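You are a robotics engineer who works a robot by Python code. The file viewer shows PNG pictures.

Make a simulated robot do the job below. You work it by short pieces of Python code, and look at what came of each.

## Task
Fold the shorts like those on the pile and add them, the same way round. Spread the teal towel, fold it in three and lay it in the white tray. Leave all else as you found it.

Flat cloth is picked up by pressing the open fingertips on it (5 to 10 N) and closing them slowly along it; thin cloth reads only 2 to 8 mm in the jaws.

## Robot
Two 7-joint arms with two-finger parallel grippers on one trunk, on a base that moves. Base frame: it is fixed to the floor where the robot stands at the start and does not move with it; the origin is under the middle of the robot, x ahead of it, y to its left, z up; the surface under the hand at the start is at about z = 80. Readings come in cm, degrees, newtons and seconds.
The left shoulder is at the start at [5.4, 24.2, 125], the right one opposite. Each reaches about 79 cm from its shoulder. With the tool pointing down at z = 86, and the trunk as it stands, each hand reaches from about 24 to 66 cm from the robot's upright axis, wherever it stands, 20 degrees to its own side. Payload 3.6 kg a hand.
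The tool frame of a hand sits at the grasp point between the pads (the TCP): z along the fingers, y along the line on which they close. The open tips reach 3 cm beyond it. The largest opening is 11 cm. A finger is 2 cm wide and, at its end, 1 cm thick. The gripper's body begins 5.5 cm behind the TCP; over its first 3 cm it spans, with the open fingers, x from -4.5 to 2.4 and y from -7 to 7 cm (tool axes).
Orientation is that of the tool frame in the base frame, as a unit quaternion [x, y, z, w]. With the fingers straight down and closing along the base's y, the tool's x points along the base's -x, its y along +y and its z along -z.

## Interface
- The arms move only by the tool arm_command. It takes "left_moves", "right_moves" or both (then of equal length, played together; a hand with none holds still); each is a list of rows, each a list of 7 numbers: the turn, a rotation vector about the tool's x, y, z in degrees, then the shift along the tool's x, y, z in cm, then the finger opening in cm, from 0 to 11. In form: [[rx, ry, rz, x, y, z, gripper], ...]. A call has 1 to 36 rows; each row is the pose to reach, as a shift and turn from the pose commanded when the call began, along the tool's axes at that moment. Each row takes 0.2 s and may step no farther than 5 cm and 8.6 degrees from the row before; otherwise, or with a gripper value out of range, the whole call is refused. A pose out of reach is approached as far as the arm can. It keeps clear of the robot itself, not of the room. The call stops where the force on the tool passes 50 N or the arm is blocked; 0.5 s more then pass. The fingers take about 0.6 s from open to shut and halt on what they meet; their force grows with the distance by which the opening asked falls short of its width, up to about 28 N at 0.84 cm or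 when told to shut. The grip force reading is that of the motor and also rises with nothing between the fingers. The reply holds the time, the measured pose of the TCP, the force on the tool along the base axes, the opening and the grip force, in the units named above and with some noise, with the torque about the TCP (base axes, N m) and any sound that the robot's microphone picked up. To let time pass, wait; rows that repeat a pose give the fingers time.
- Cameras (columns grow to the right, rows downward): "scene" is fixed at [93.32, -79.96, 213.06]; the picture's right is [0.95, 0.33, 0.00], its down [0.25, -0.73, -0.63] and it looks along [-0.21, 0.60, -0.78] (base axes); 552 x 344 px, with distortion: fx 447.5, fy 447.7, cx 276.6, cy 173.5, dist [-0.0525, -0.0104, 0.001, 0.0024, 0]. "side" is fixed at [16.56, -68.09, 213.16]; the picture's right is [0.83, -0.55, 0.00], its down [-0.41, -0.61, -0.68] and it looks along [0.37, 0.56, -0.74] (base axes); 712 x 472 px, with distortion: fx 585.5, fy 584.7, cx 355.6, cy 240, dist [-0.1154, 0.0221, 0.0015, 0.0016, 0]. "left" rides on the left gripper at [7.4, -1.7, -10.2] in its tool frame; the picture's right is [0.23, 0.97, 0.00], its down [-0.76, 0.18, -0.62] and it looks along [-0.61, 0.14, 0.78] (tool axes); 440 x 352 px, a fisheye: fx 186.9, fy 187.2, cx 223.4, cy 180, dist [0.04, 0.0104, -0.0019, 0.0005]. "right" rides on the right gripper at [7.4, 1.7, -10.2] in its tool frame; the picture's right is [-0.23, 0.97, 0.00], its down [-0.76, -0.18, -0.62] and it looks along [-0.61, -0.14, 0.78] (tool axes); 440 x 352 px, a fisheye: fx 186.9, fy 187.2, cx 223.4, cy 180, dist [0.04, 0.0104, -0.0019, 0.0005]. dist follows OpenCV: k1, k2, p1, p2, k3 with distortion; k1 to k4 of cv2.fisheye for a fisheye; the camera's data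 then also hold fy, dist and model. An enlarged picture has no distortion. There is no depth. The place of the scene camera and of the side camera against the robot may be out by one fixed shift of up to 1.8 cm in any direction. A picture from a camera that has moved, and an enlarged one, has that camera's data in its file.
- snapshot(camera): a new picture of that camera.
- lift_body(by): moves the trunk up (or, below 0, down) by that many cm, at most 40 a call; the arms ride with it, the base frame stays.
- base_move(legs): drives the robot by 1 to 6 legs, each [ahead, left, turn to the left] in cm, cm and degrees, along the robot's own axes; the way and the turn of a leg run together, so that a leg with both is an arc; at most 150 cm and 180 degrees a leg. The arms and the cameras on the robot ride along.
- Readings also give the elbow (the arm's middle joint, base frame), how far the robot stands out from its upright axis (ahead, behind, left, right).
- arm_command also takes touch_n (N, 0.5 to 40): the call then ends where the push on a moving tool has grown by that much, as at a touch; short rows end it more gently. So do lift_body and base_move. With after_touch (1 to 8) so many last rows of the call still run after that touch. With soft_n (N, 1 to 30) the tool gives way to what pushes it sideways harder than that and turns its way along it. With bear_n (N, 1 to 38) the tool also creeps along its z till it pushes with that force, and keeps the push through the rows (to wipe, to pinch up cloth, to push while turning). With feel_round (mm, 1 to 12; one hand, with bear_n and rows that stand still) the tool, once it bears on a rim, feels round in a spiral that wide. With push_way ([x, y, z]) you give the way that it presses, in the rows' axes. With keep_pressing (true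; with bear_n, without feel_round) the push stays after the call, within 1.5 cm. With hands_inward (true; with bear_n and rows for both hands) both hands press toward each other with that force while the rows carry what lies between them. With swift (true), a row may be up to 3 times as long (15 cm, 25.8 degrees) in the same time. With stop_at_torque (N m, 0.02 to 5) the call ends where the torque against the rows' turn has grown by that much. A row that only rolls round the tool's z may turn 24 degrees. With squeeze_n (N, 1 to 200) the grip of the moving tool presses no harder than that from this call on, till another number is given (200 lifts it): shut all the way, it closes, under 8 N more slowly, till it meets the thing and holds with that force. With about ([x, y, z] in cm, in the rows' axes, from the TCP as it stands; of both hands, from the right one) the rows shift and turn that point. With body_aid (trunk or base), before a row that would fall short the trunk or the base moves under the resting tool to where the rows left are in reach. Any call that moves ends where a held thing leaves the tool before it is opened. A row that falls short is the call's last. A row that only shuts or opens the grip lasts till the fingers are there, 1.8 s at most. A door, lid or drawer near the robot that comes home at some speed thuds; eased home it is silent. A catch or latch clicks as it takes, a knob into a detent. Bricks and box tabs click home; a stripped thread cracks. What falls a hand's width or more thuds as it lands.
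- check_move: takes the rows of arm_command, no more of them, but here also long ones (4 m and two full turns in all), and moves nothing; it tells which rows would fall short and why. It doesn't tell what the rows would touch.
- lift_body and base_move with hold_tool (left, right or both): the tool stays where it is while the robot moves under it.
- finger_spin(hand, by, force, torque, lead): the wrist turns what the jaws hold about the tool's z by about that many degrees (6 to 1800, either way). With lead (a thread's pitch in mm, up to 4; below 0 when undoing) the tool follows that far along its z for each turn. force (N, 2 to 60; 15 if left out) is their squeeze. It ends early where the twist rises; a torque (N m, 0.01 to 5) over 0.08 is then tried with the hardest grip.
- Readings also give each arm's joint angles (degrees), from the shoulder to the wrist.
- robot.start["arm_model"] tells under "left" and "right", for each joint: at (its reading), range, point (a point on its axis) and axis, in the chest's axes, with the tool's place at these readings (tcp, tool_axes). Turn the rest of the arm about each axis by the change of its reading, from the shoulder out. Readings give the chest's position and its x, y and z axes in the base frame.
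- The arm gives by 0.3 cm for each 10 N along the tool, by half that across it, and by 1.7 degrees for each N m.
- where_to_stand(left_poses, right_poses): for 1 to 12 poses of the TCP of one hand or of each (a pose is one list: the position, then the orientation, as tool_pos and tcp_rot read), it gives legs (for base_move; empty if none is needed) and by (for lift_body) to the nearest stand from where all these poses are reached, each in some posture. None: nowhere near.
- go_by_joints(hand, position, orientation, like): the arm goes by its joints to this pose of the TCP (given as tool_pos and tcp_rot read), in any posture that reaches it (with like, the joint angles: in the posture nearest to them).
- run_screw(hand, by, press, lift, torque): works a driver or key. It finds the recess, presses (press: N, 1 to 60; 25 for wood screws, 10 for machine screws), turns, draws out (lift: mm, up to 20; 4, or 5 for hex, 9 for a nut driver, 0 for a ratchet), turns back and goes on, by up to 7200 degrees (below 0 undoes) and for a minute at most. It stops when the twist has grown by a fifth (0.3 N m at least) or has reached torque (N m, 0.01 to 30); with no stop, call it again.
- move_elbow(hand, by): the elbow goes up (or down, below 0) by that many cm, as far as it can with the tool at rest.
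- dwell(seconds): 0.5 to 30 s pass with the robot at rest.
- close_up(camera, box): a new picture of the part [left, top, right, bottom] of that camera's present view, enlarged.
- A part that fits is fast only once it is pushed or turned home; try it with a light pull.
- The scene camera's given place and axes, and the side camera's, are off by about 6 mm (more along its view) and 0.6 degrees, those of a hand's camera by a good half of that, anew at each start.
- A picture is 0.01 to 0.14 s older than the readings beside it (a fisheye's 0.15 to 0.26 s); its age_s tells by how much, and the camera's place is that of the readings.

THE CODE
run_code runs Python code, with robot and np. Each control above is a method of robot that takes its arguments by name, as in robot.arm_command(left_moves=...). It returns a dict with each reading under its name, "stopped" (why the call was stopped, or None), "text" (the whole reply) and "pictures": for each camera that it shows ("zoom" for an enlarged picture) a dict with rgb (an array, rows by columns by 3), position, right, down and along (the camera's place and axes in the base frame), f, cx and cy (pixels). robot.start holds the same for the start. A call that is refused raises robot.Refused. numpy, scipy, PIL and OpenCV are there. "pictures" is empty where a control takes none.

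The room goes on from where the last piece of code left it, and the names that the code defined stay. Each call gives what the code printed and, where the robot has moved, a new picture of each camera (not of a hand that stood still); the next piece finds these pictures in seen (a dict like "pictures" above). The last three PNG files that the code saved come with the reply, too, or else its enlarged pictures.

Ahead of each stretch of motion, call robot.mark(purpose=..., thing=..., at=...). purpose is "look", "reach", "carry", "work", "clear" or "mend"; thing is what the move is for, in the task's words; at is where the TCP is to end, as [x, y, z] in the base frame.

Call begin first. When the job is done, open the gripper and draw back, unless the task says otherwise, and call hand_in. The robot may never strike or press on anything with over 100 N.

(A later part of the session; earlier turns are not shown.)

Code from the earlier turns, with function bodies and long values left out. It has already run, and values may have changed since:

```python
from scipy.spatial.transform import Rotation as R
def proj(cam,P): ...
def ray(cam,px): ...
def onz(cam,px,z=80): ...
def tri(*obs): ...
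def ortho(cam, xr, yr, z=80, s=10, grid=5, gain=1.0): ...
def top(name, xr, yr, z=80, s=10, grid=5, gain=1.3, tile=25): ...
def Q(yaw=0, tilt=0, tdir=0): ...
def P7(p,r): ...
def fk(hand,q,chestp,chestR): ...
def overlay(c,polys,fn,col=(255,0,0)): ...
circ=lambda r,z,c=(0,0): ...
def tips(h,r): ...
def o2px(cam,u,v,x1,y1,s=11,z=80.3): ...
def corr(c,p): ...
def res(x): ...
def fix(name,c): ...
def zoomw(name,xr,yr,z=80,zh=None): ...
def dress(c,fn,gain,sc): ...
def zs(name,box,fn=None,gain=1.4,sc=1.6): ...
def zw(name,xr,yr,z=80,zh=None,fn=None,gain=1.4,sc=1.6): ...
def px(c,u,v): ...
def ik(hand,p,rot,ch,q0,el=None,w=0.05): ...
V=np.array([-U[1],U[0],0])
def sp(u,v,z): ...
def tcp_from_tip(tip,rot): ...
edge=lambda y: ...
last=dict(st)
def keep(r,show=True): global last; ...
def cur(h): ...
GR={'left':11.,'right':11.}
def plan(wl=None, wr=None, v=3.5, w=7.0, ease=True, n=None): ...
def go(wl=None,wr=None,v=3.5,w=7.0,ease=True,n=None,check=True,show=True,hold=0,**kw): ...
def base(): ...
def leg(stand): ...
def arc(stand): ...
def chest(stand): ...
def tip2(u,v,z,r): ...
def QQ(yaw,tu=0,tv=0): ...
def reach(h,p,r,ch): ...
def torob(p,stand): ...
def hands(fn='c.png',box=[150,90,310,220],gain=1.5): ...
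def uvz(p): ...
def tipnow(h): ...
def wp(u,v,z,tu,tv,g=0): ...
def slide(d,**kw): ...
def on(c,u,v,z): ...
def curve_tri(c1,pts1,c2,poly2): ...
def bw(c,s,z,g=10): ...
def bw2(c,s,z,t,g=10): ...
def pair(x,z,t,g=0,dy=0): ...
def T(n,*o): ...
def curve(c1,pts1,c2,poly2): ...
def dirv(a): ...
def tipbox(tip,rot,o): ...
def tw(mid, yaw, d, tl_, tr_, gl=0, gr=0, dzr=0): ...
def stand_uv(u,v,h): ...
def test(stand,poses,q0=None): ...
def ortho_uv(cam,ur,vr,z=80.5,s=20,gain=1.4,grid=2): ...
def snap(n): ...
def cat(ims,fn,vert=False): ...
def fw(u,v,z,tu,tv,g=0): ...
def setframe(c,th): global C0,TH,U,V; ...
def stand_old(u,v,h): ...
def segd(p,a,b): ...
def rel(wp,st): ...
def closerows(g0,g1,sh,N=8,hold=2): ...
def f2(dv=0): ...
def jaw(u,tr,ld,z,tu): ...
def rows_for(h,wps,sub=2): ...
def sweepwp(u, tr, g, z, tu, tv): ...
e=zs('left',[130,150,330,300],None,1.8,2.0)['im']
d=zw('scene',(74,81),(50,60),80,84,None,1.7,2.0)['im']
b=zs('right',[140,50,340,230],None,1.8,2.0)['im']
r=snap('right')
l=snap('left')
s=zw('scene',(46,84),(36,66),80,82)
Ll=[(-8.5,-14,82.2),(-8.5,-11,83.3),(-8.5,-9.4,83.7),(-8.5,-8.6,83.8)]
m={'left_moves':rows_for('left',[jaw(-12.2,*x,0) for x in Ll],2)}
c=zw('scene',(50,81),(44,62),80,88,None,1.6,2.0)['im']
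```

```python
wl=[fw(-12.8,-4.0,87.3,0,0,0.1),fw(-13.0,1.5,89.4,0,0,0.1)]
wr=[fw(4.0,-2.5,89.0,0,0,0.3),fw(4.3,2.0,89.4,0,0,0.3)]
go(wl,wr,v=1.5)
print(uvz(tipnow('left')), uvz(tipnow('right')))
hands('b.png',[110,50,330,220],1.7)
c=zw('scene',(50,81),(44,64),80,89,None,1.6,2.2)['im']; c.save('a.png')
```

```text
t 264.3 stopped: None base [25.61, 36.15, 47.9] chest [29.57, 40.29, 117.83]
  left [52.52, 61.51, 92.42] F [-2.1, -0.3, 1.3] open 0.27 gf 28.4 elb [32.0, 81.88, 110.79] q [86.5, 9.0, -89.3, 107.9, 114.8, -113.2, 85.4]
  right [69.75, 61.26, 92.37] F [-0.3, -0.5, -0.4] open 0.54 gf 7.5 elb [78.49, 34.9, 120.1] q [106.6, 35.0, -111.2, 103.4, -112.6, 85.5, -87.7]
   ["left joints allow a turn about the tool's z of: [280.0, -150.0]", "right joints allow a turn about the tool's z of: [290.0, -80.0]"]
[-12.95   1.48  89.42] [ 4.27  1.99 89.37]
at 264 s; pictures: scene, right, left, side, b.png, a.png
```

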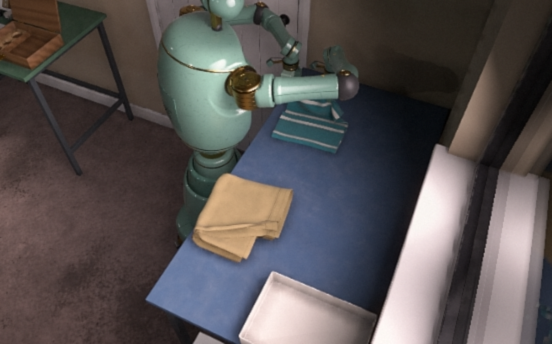

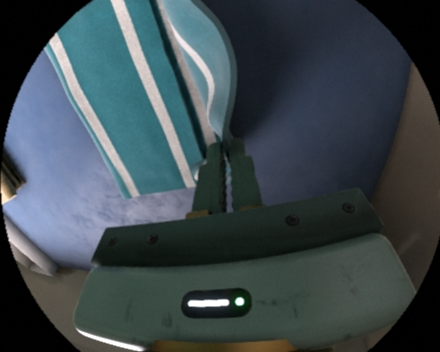

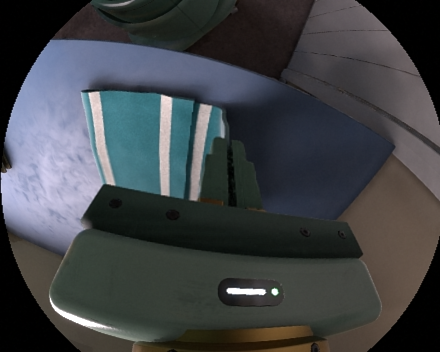

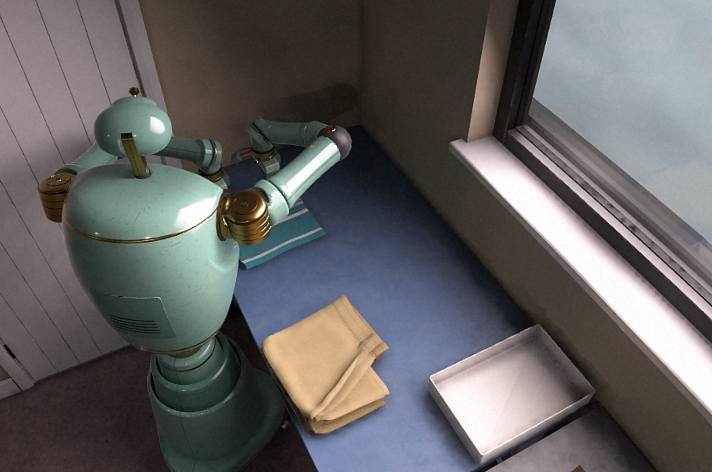

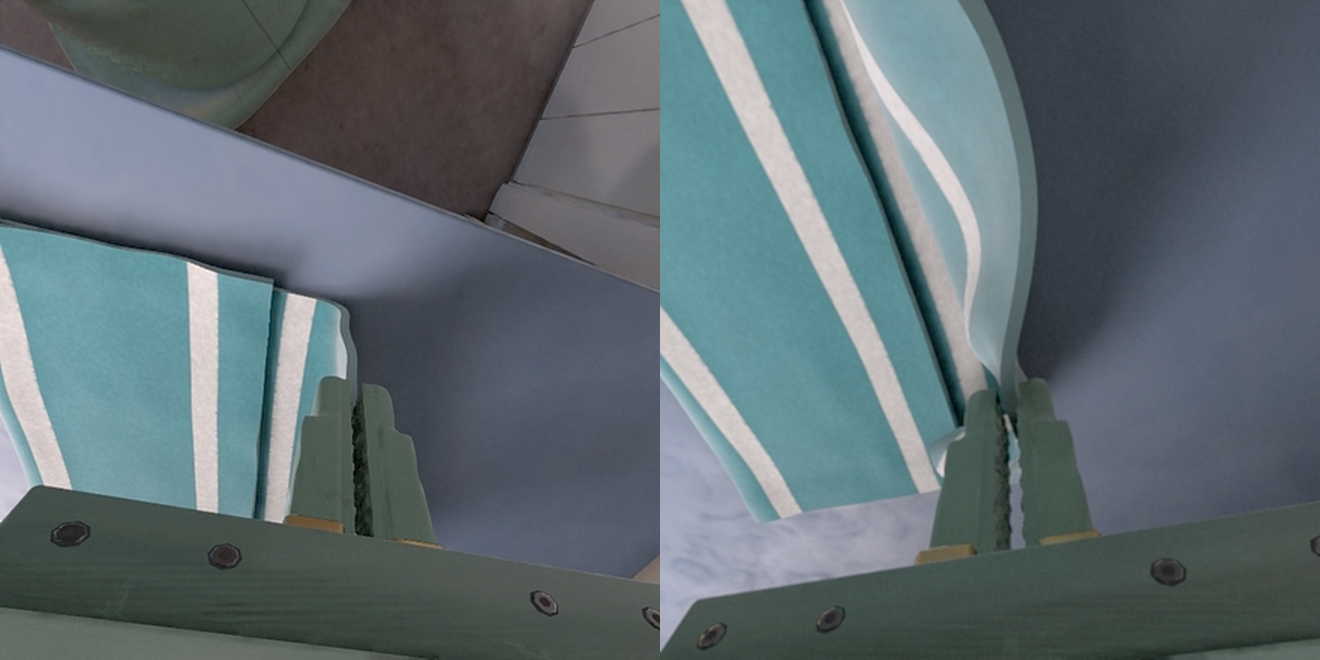

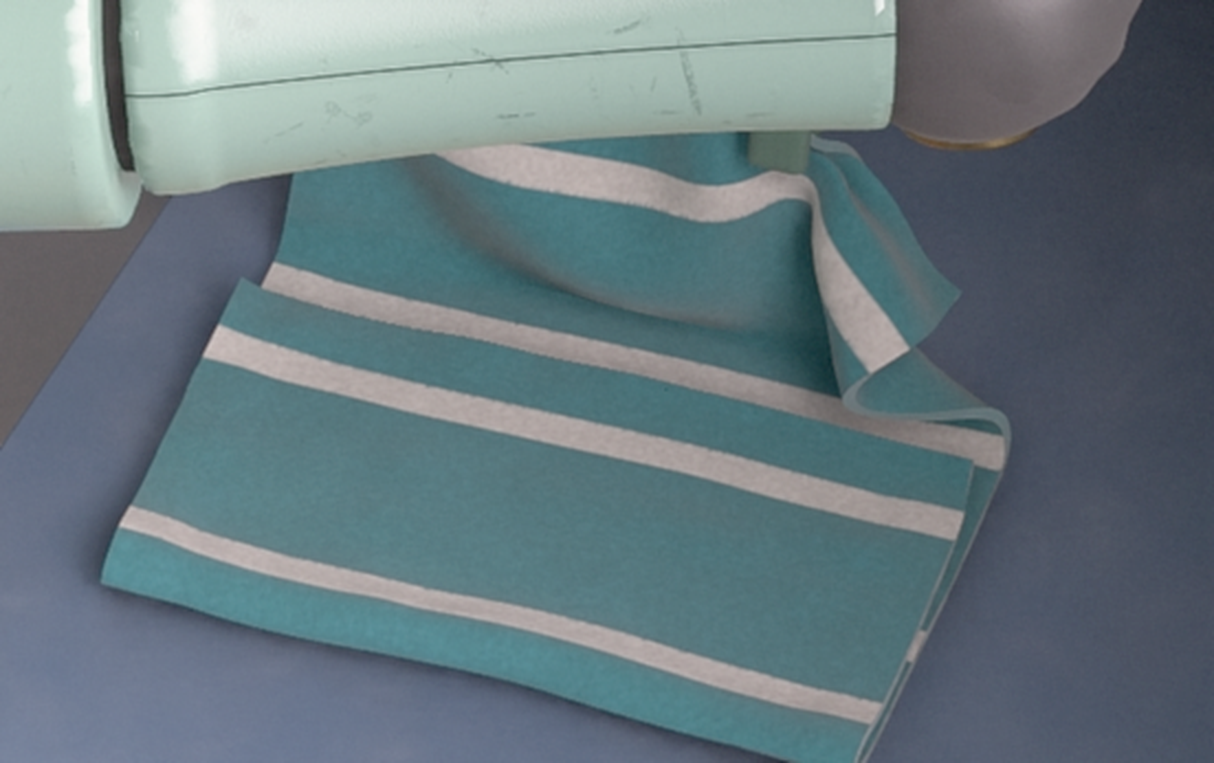

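```python
path=[(-2.0,90.0),(-5.5,88.2),(-8.5,85.5),(-10.5,83.5),(-11.4,82.4)]
wl=[fw(-13.1,v,z,0,0,0.1) for v,z in path]
wr=[fw(u,v,z,0,0,0.3) for u,(v,z) in zip((4.7,5.0,5.1,5.1,5.1),path)]
robot.mark(purpose="work",thing="teal towel",at=[float(x) for x in wr[-1][0]])
go(wl,wr,v=1.4)
print(uvz(tipnow('left')), uvz(tipnow('right')))
b=zs('right',[140,50,340,230],None,1.8,2.0)['im']
c=zw('scene',(50,81),(42,60),80,85,None,1.6,2.0)['im']
cat([b,c],'b.png')
r=snap('right'); l=snap('left'); s=zw('scene',(46,84),(36,66),80,82)
cat([ortho_uv(l,(-18,18),(-21,5),81.2,22),ortho_uv(r,(-18,18),(-21,5),81.2,22),ortho_uv(s,(-18,18),(-21,5),81.2,22)],'a.png')
```

```text
t 267.8 stopped: None base [25.61, 36.15, 47.9] chest [29.58, 40.24, 117.93]
  left [51.75, 48.67, 85.42] F [-1.7, -0.2, 1.5] open 0.27 gf 28.3 elb [37.41, 73.79, 106.11] q [77.5, -8.4, -99.7, 103.0, 102.4, -107.6, 97.6]
  right [70.0, 47.87, 85.48] F [-0.5, -0.1, 0.3] open 0.54 gf 8.0 elb [80.01, 23.9, 117.0] q [101.3, 55.3, -120.5, 123.6, -127.7, 78.0, -80.6]
   ["left joints allow a turn about the tool's z of: [280.0, -10.0]", "right joints allow a turn about the tool's z of: [280.0, -100.0]"]
[-13.16 -11.4   82.42] [  5.12 -11.41  82.48]
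at 268 s; pictures: scene, right, left, side, b.png, a.png
```

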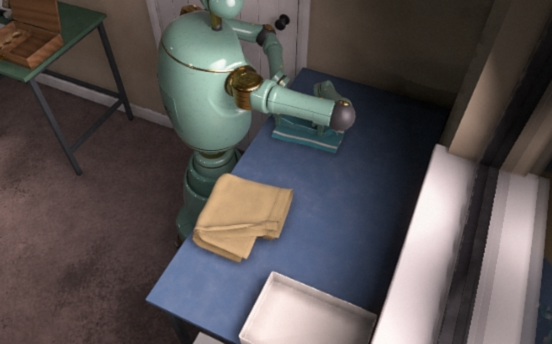

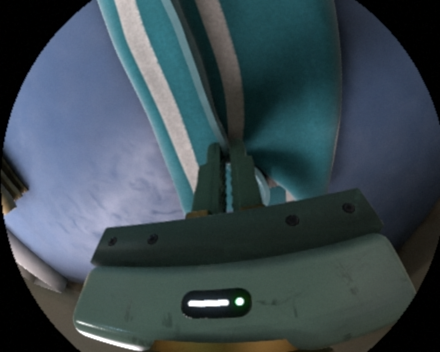

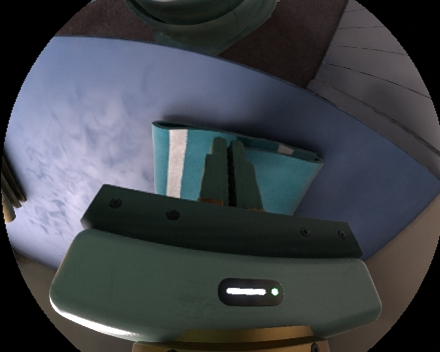

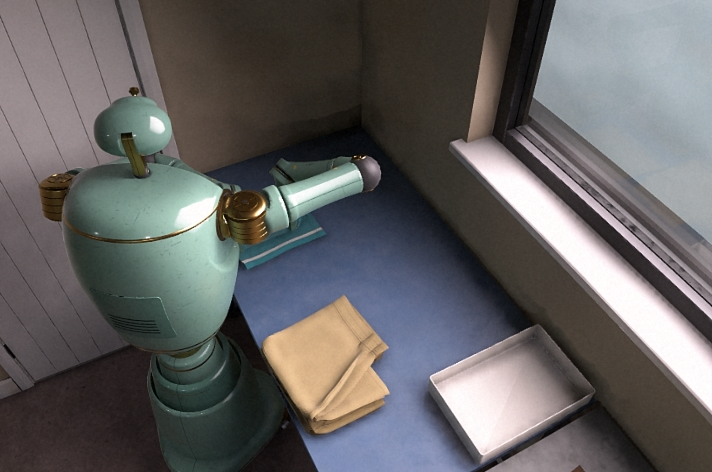

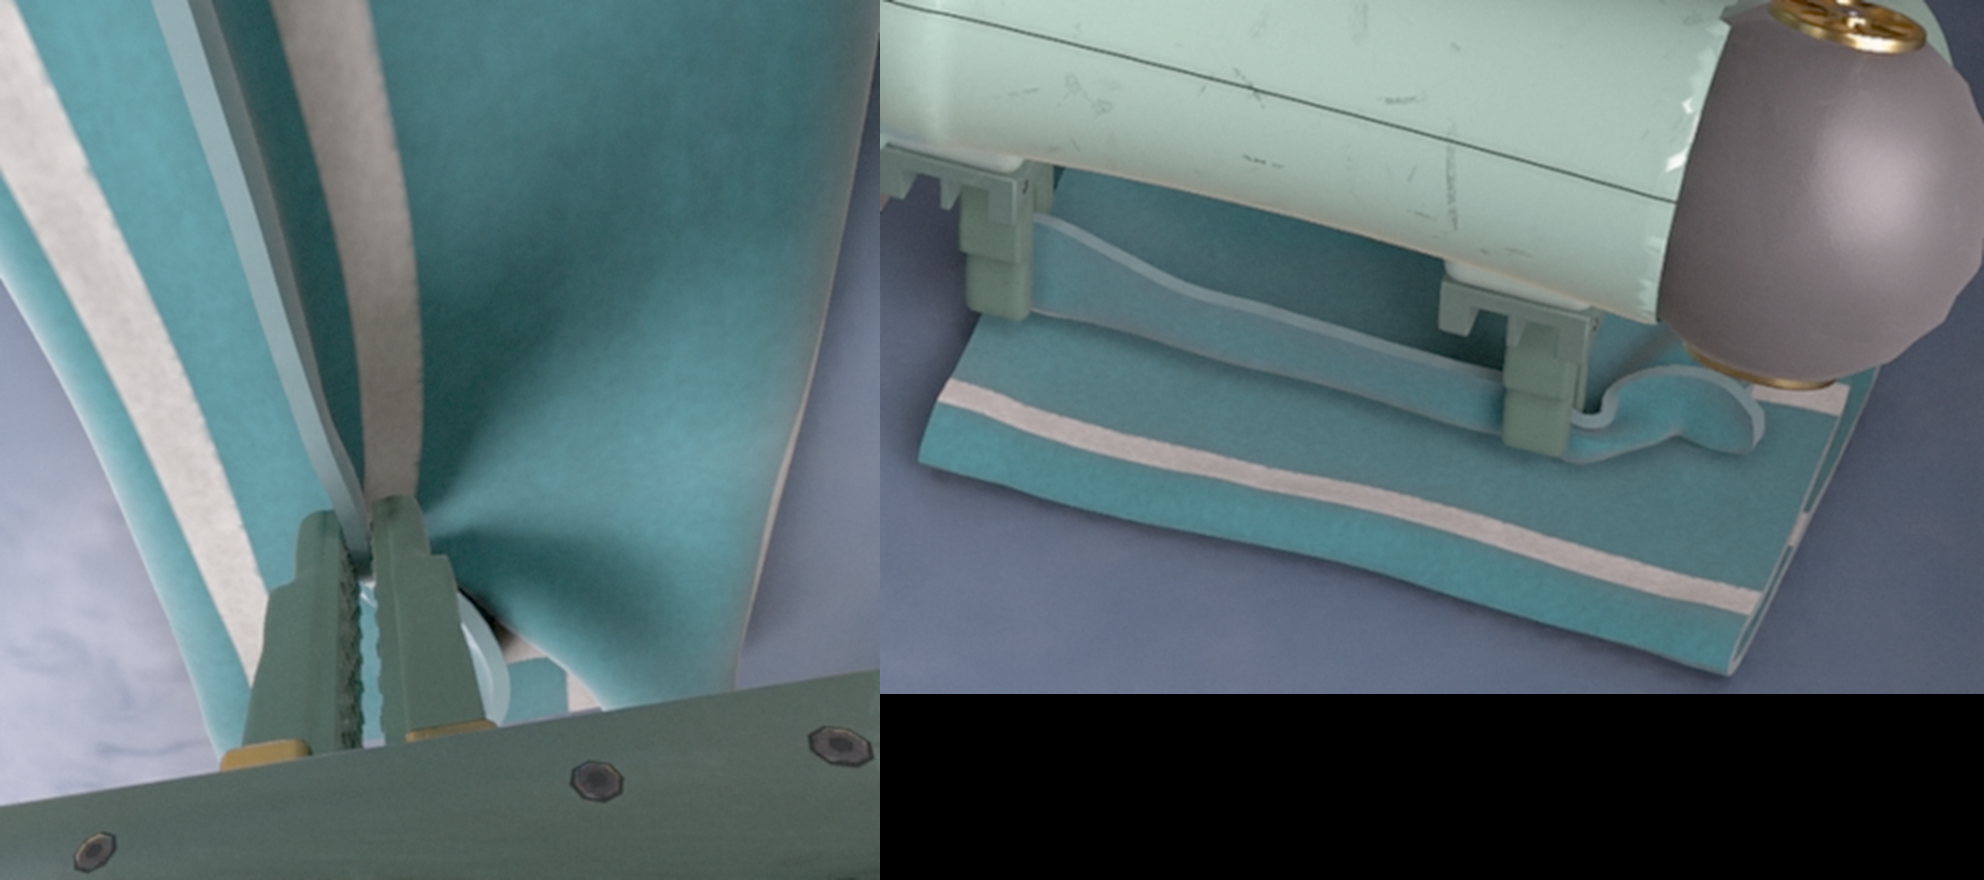

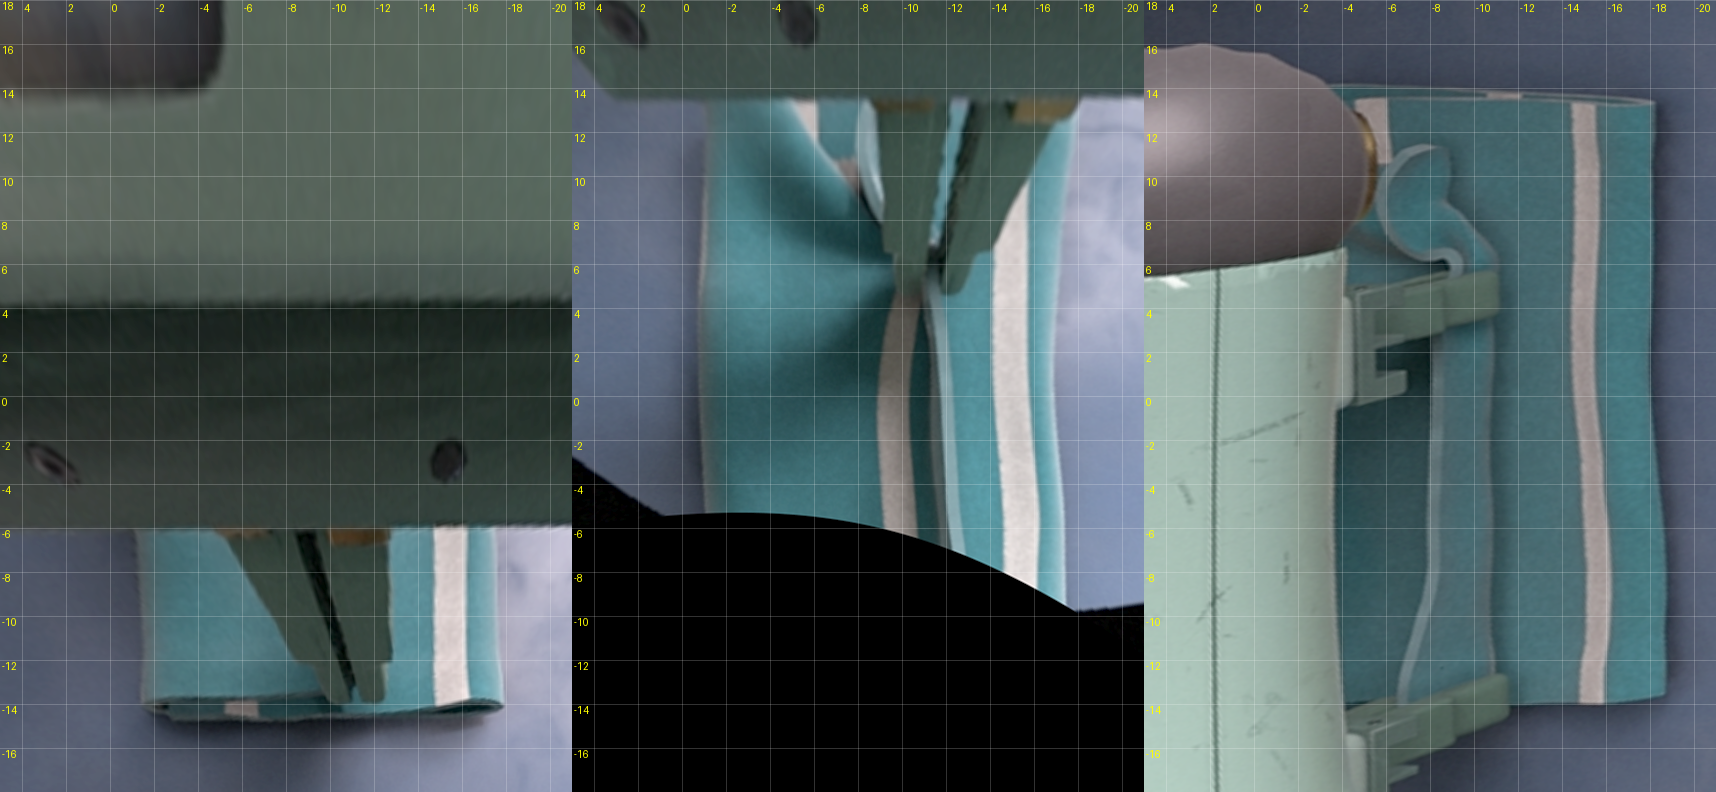

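```python
c=zw('scene',(68,81),(46,58),80,85,None,1.7,2.2); c['im'].save('a.png')
b=zs('right',[225,130,335,220],None,2.0,2.2)['im']; b.save('b.png')
d=zw('side',(66,81),(44,58),80,85,None,1.6,1.8)['im']; d.save('c.png')
```

```text
at 268 s; pictures: a.png, b.png, c.png
```

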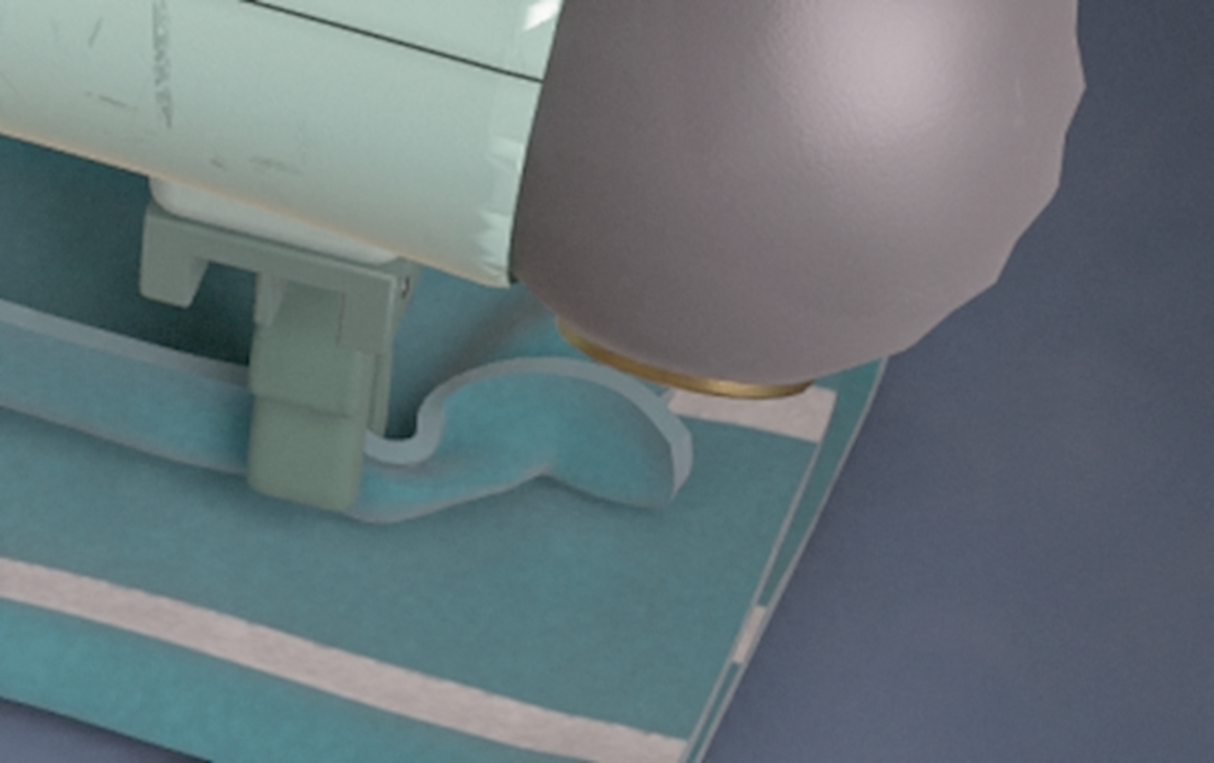

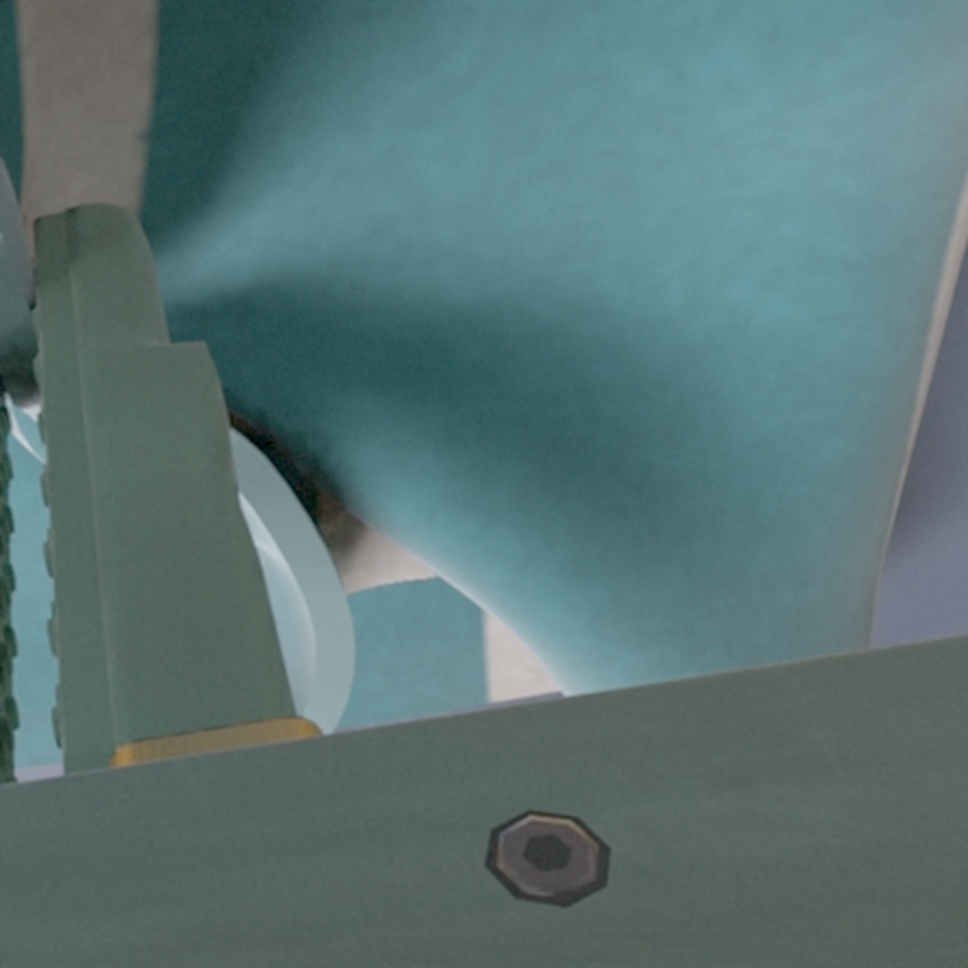

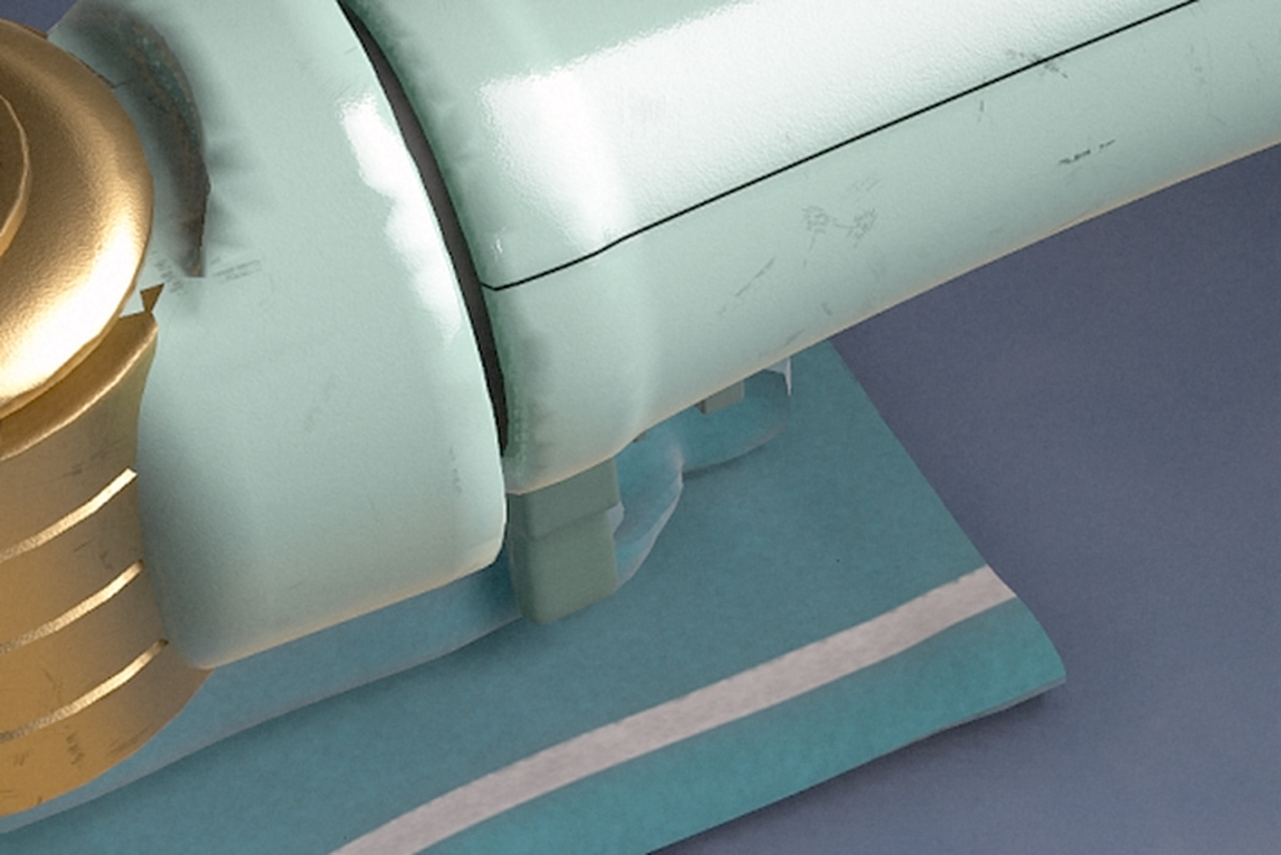

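```python
w=[fw(5.1,-11.5,82.9,0,0,1.6),fw(5.6,-11.2,85.6,0,0,3.5),fw(9.8,-8.6,86.2,0,0,4.5)]
robot.mark(purpose="mend",thing="teal towel",at=[float(x) for x in fw(10.2,-8.6,82.4,0,0,4.5)[0]])
go(None,w,v=1.3)
print(uvz(tipnow('right')))
b=zs('right',[140,50,340,230],None,1.8,2.0)
c=zw('scene',(66,81),(44,60),80,86,None,1.6,2.0)
cat([b['im'],c['im']],'b.png')
r=snap('right'); s=zw('scene',(46,84),(36,66),80,82)
cat([ortho_uv(r,(-2,18),(-19,3),82,36),ortho_uv(s,(-2,18),(-19,3),82,36)],'a.png')
```

```text
t 270.3 stopped: None base [25.61, 36.15, 47.9] chest [29.58, 40.24, 117.93]
  left [51.77, 48.67, 85.45] F [-1.9, -0.1, 1.9] open 0.27 gf 27.7 elb [37.41, 73.79, 106.11] q [77.5, -8.4, -99.6, 103.0, 102.4, -107.6, 97.6]
  right [74.85, 50.49, 89.2] F [-0.4, -0.2, 0.5] open 4.45 gf 0.1 elb [80.01, 24.1, 118.88] q [106.4, 54.9, -117.6, 114.6, -118.5, 81.6, -93.5]
   ["right joints allow a turn about the tool's z of: [300.0, -80.0]"]
[ 9.84 -8.58 86.2 ]
at 270 s; pictures: scene, right, side, b.png, a.png
```

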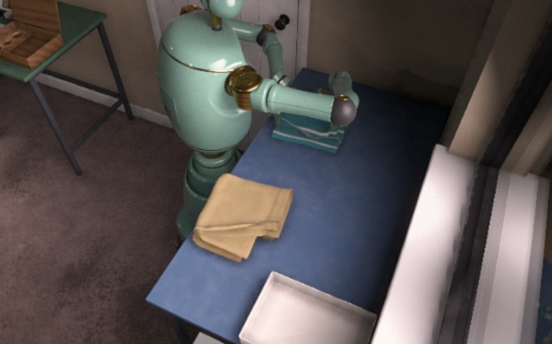

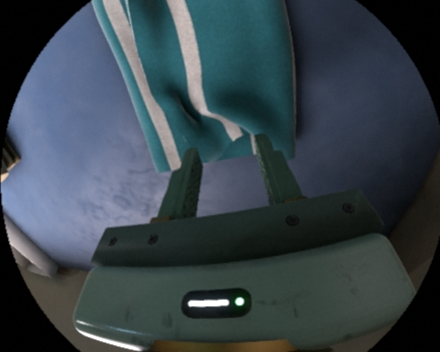

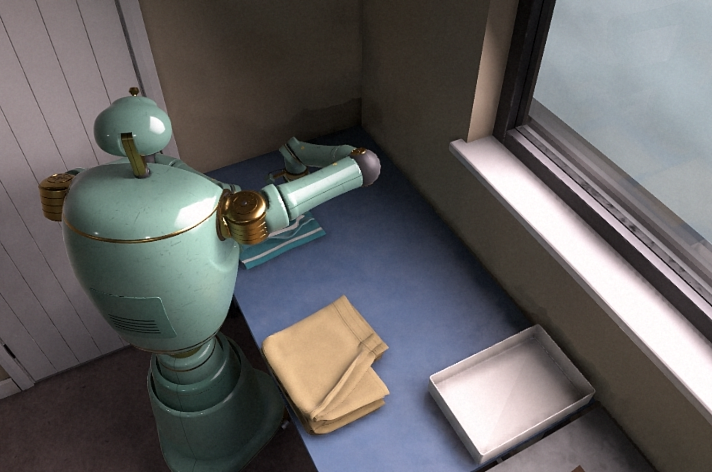

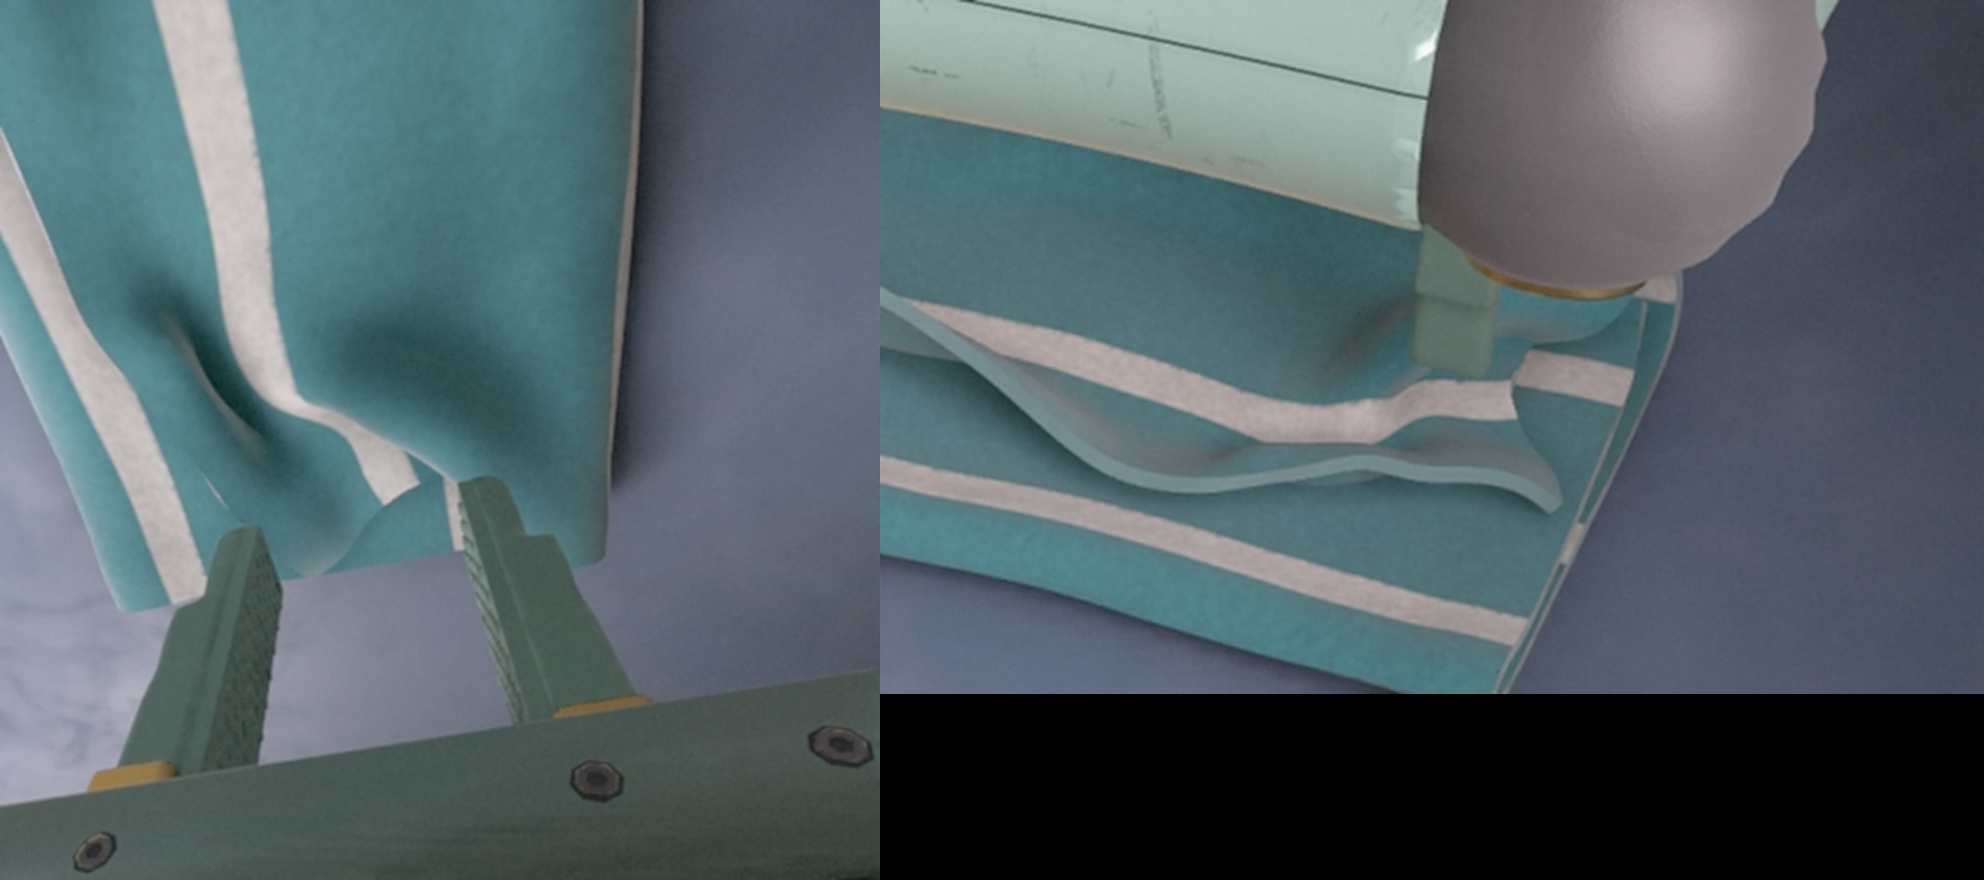

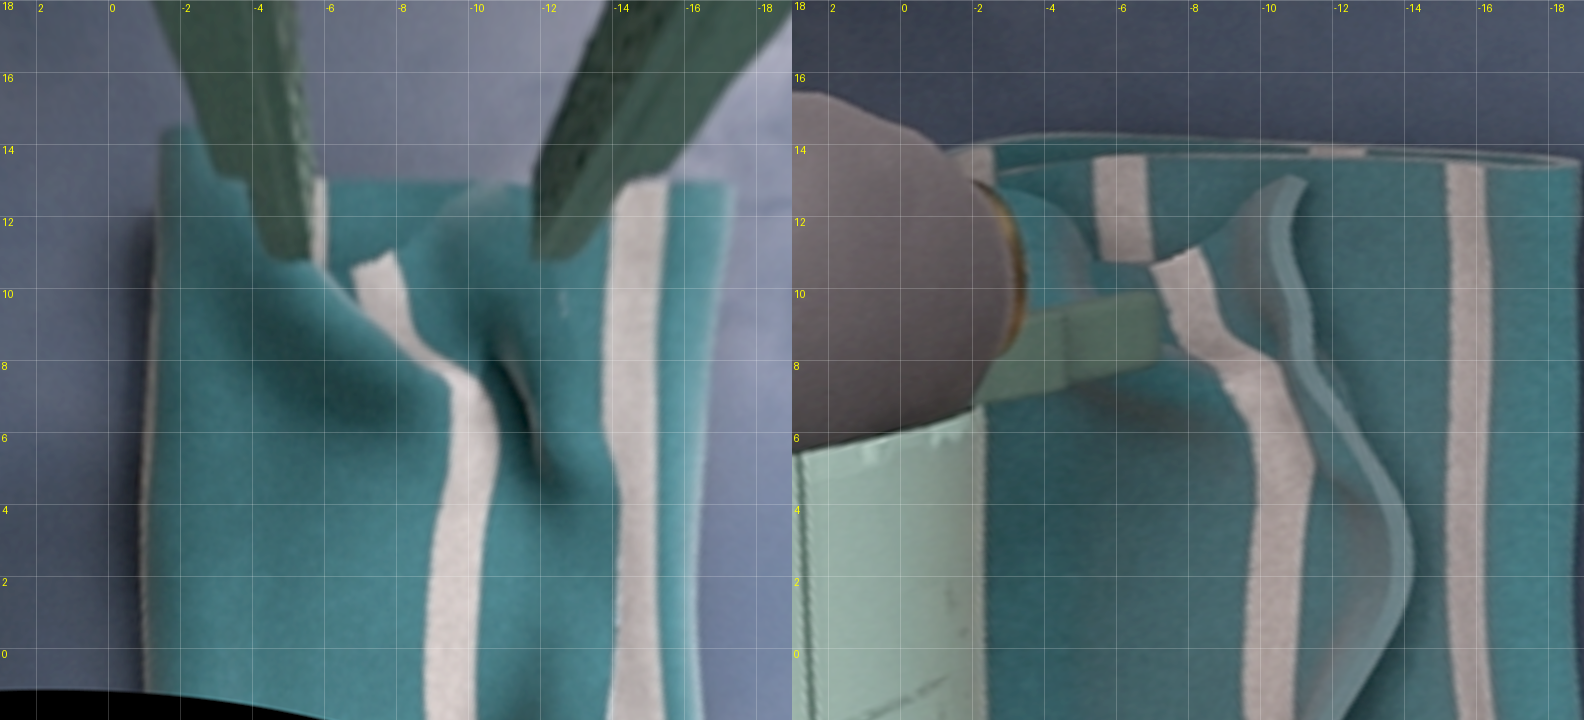

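```python
w=[fw(10.9,-6.1,84.0,0,-1,6.7),fw(11.1,-5.95,81.3,0,-1,6.7)]
if go(None,w,v=1.2,show=False):
    keep(robot.arm_command(right_moves=[[0,0,0,0,0,0,6.7]]*5,bear_n=7))
print(uvz(tipnow('right')),last['right_torque'] if 'right_torque' in last else [ (k,v) for k,v in last.items() if 'orque' in k])
b=zs('right',[140,50,340,230],None,1.8,2.0)
c=zw('scene',(66,81),(44,60),80,86,None,1.6,2.0)
cat([b['im'],c['im']],'b.png')
```

```text
t 273.9 stopped: None base [25.61, 36.15, 47.9] chest [29.54, 40.24, 117.96]
  left [51.74, 48.68, 85.45] F [-1.4, -0.4, 1.7] open 0.27 gf 27.6 elb [37.3, 73.8, 106.1] q [77.5, -8.4, -99.7, 103.0, 102.3, -107.6, 97.6]
  right [76.18, 53.11, 84.04] F [-0.4, 0.5, 4.1] open 6.63 gf 0.1 elb [79.89, 28.01, 116.61] q [99.5, 47.7, -118.5, 103.5, -117.4, 74.9, -93.6]
   ["right joints allow a turn about the tool's z of: [300.0, -80.0]"]
[11.06 -5.93 81.04] [('left_wrist_torque', [0.05, -0.2, 0.02]), ('right_wrist_torque', [0.02, -0.11, 0.01])]
at 274 s; pictures: scene, right, side, b.png
```

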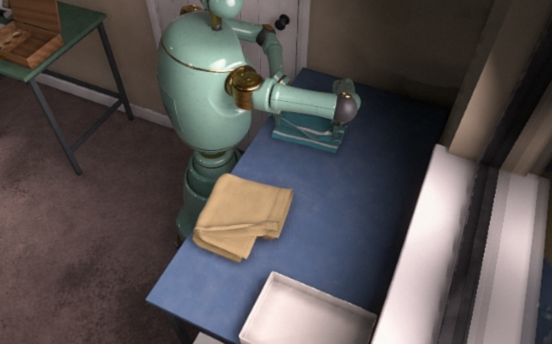

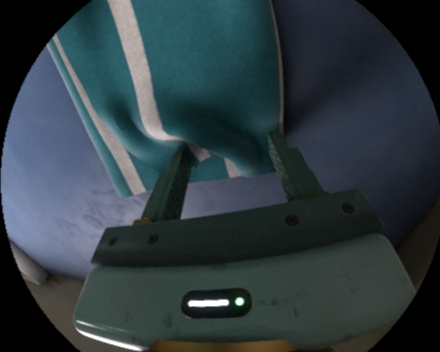

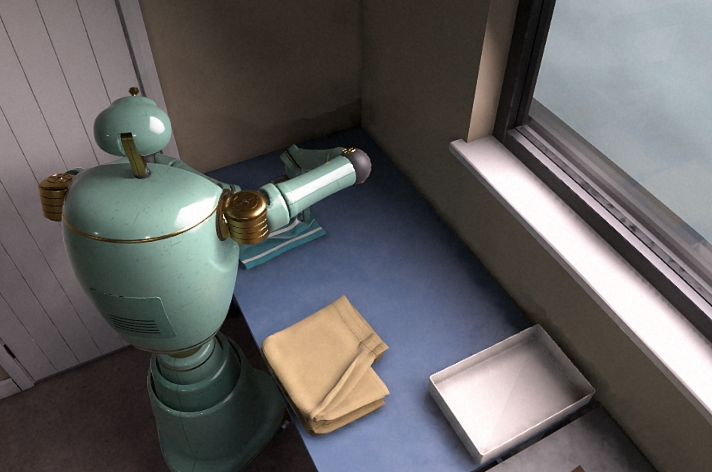

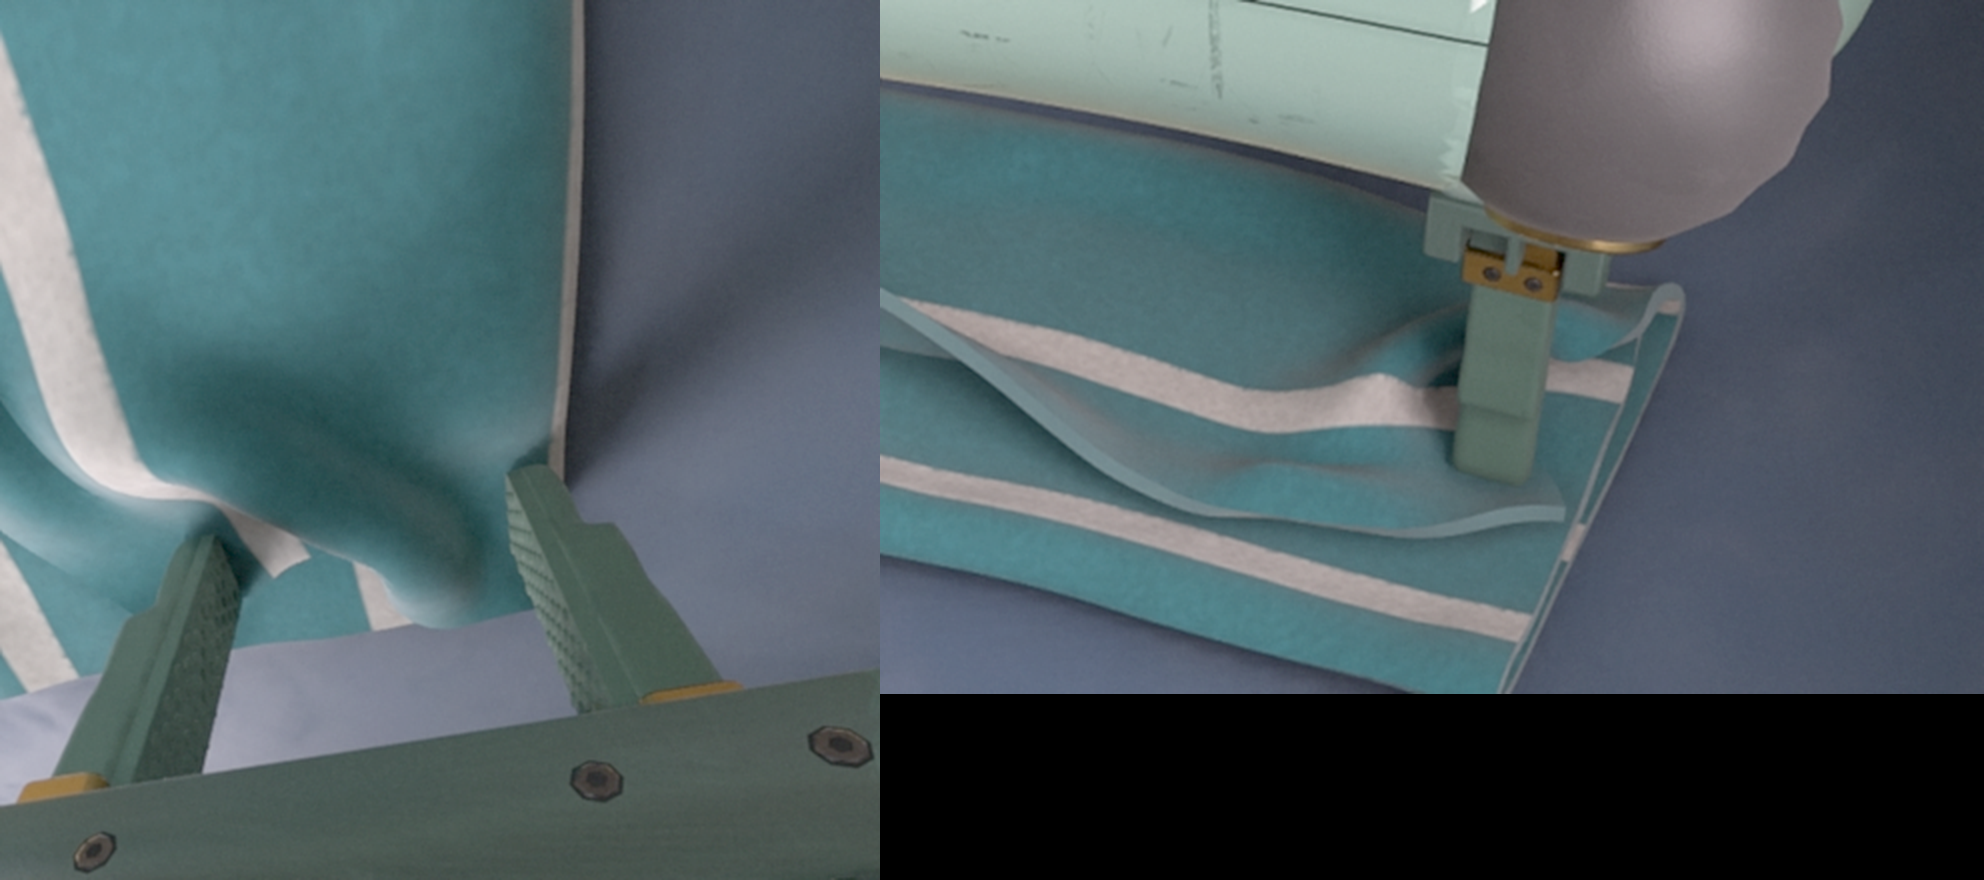

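```python
p0,r0=cur('right'); pin=tipnow('right')+V*6.7/2
N=9; rows=[]
for i in range(N):
    t=(i+1)/N; g=6.7+3.7*t; Rz=R.from_euler('z',8*t,degrees=True); rr=Rz*r0
    tip=pin-Rz.apply(V)*g/2; p=tcp_from_tip(tip,rr)
    rows.append([float(x) for x in np.r_[np.degrees((r0.inv()*rr).as_rotvec()),r0.inv().apply(p-p0),g].round(3)])
keep(robot.arm_command(right_moves=rows,bear_n=6)); GR['right']=10.4
print(uvz(tipnow('right')),last['right_wrist_torque'])
b=zs('right',[120,40,350,230],None,1.8,2.0)
c=zw('scene',(66,81),(42,60),80,86,None,1.6,2.0)
cat([b['im'],c['im']],'b.png')
r=snap('right'); s=zw('scene',(46,84),(36,66),80,82)
cat([ortho_uv(r,(-18,18),(-21,5),81.2,22),ortho_uv(s,(-18,18),(-21,5),81.2,22)],'a.png')
```

```text
t 276.1 stopped: None base [25.61, 36.15, 47.9] chest [29.55, 40.23, 117.96]
  left [51.76, 48.67, 85.45] F [-0.8, -0.4, 1.1] open 0.27 gf 28.1 elb [37.3, 73.8, 106.1] q [77.5, -8.4, -99.6, 103.0, 102.3, -107.6, 97.6]
  right [76.79, 51.29, 83.8] F [-2.7, 1.3, 4.4] open 10.37 gf 0.1 elb [79.99, 26.58, 116.79] q [100.5, 50.3, -120.4, 105.0, -117.4, 74.2, -102.1]
   ["right joints allow a turn about the tool's z of: [300.0, -70.0]"]
[11.75 -7.75 80.8 ] [-0.21, -0.08, -0.12]
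at 276 s; pictures: scene, right, side, b.png, a.png
```

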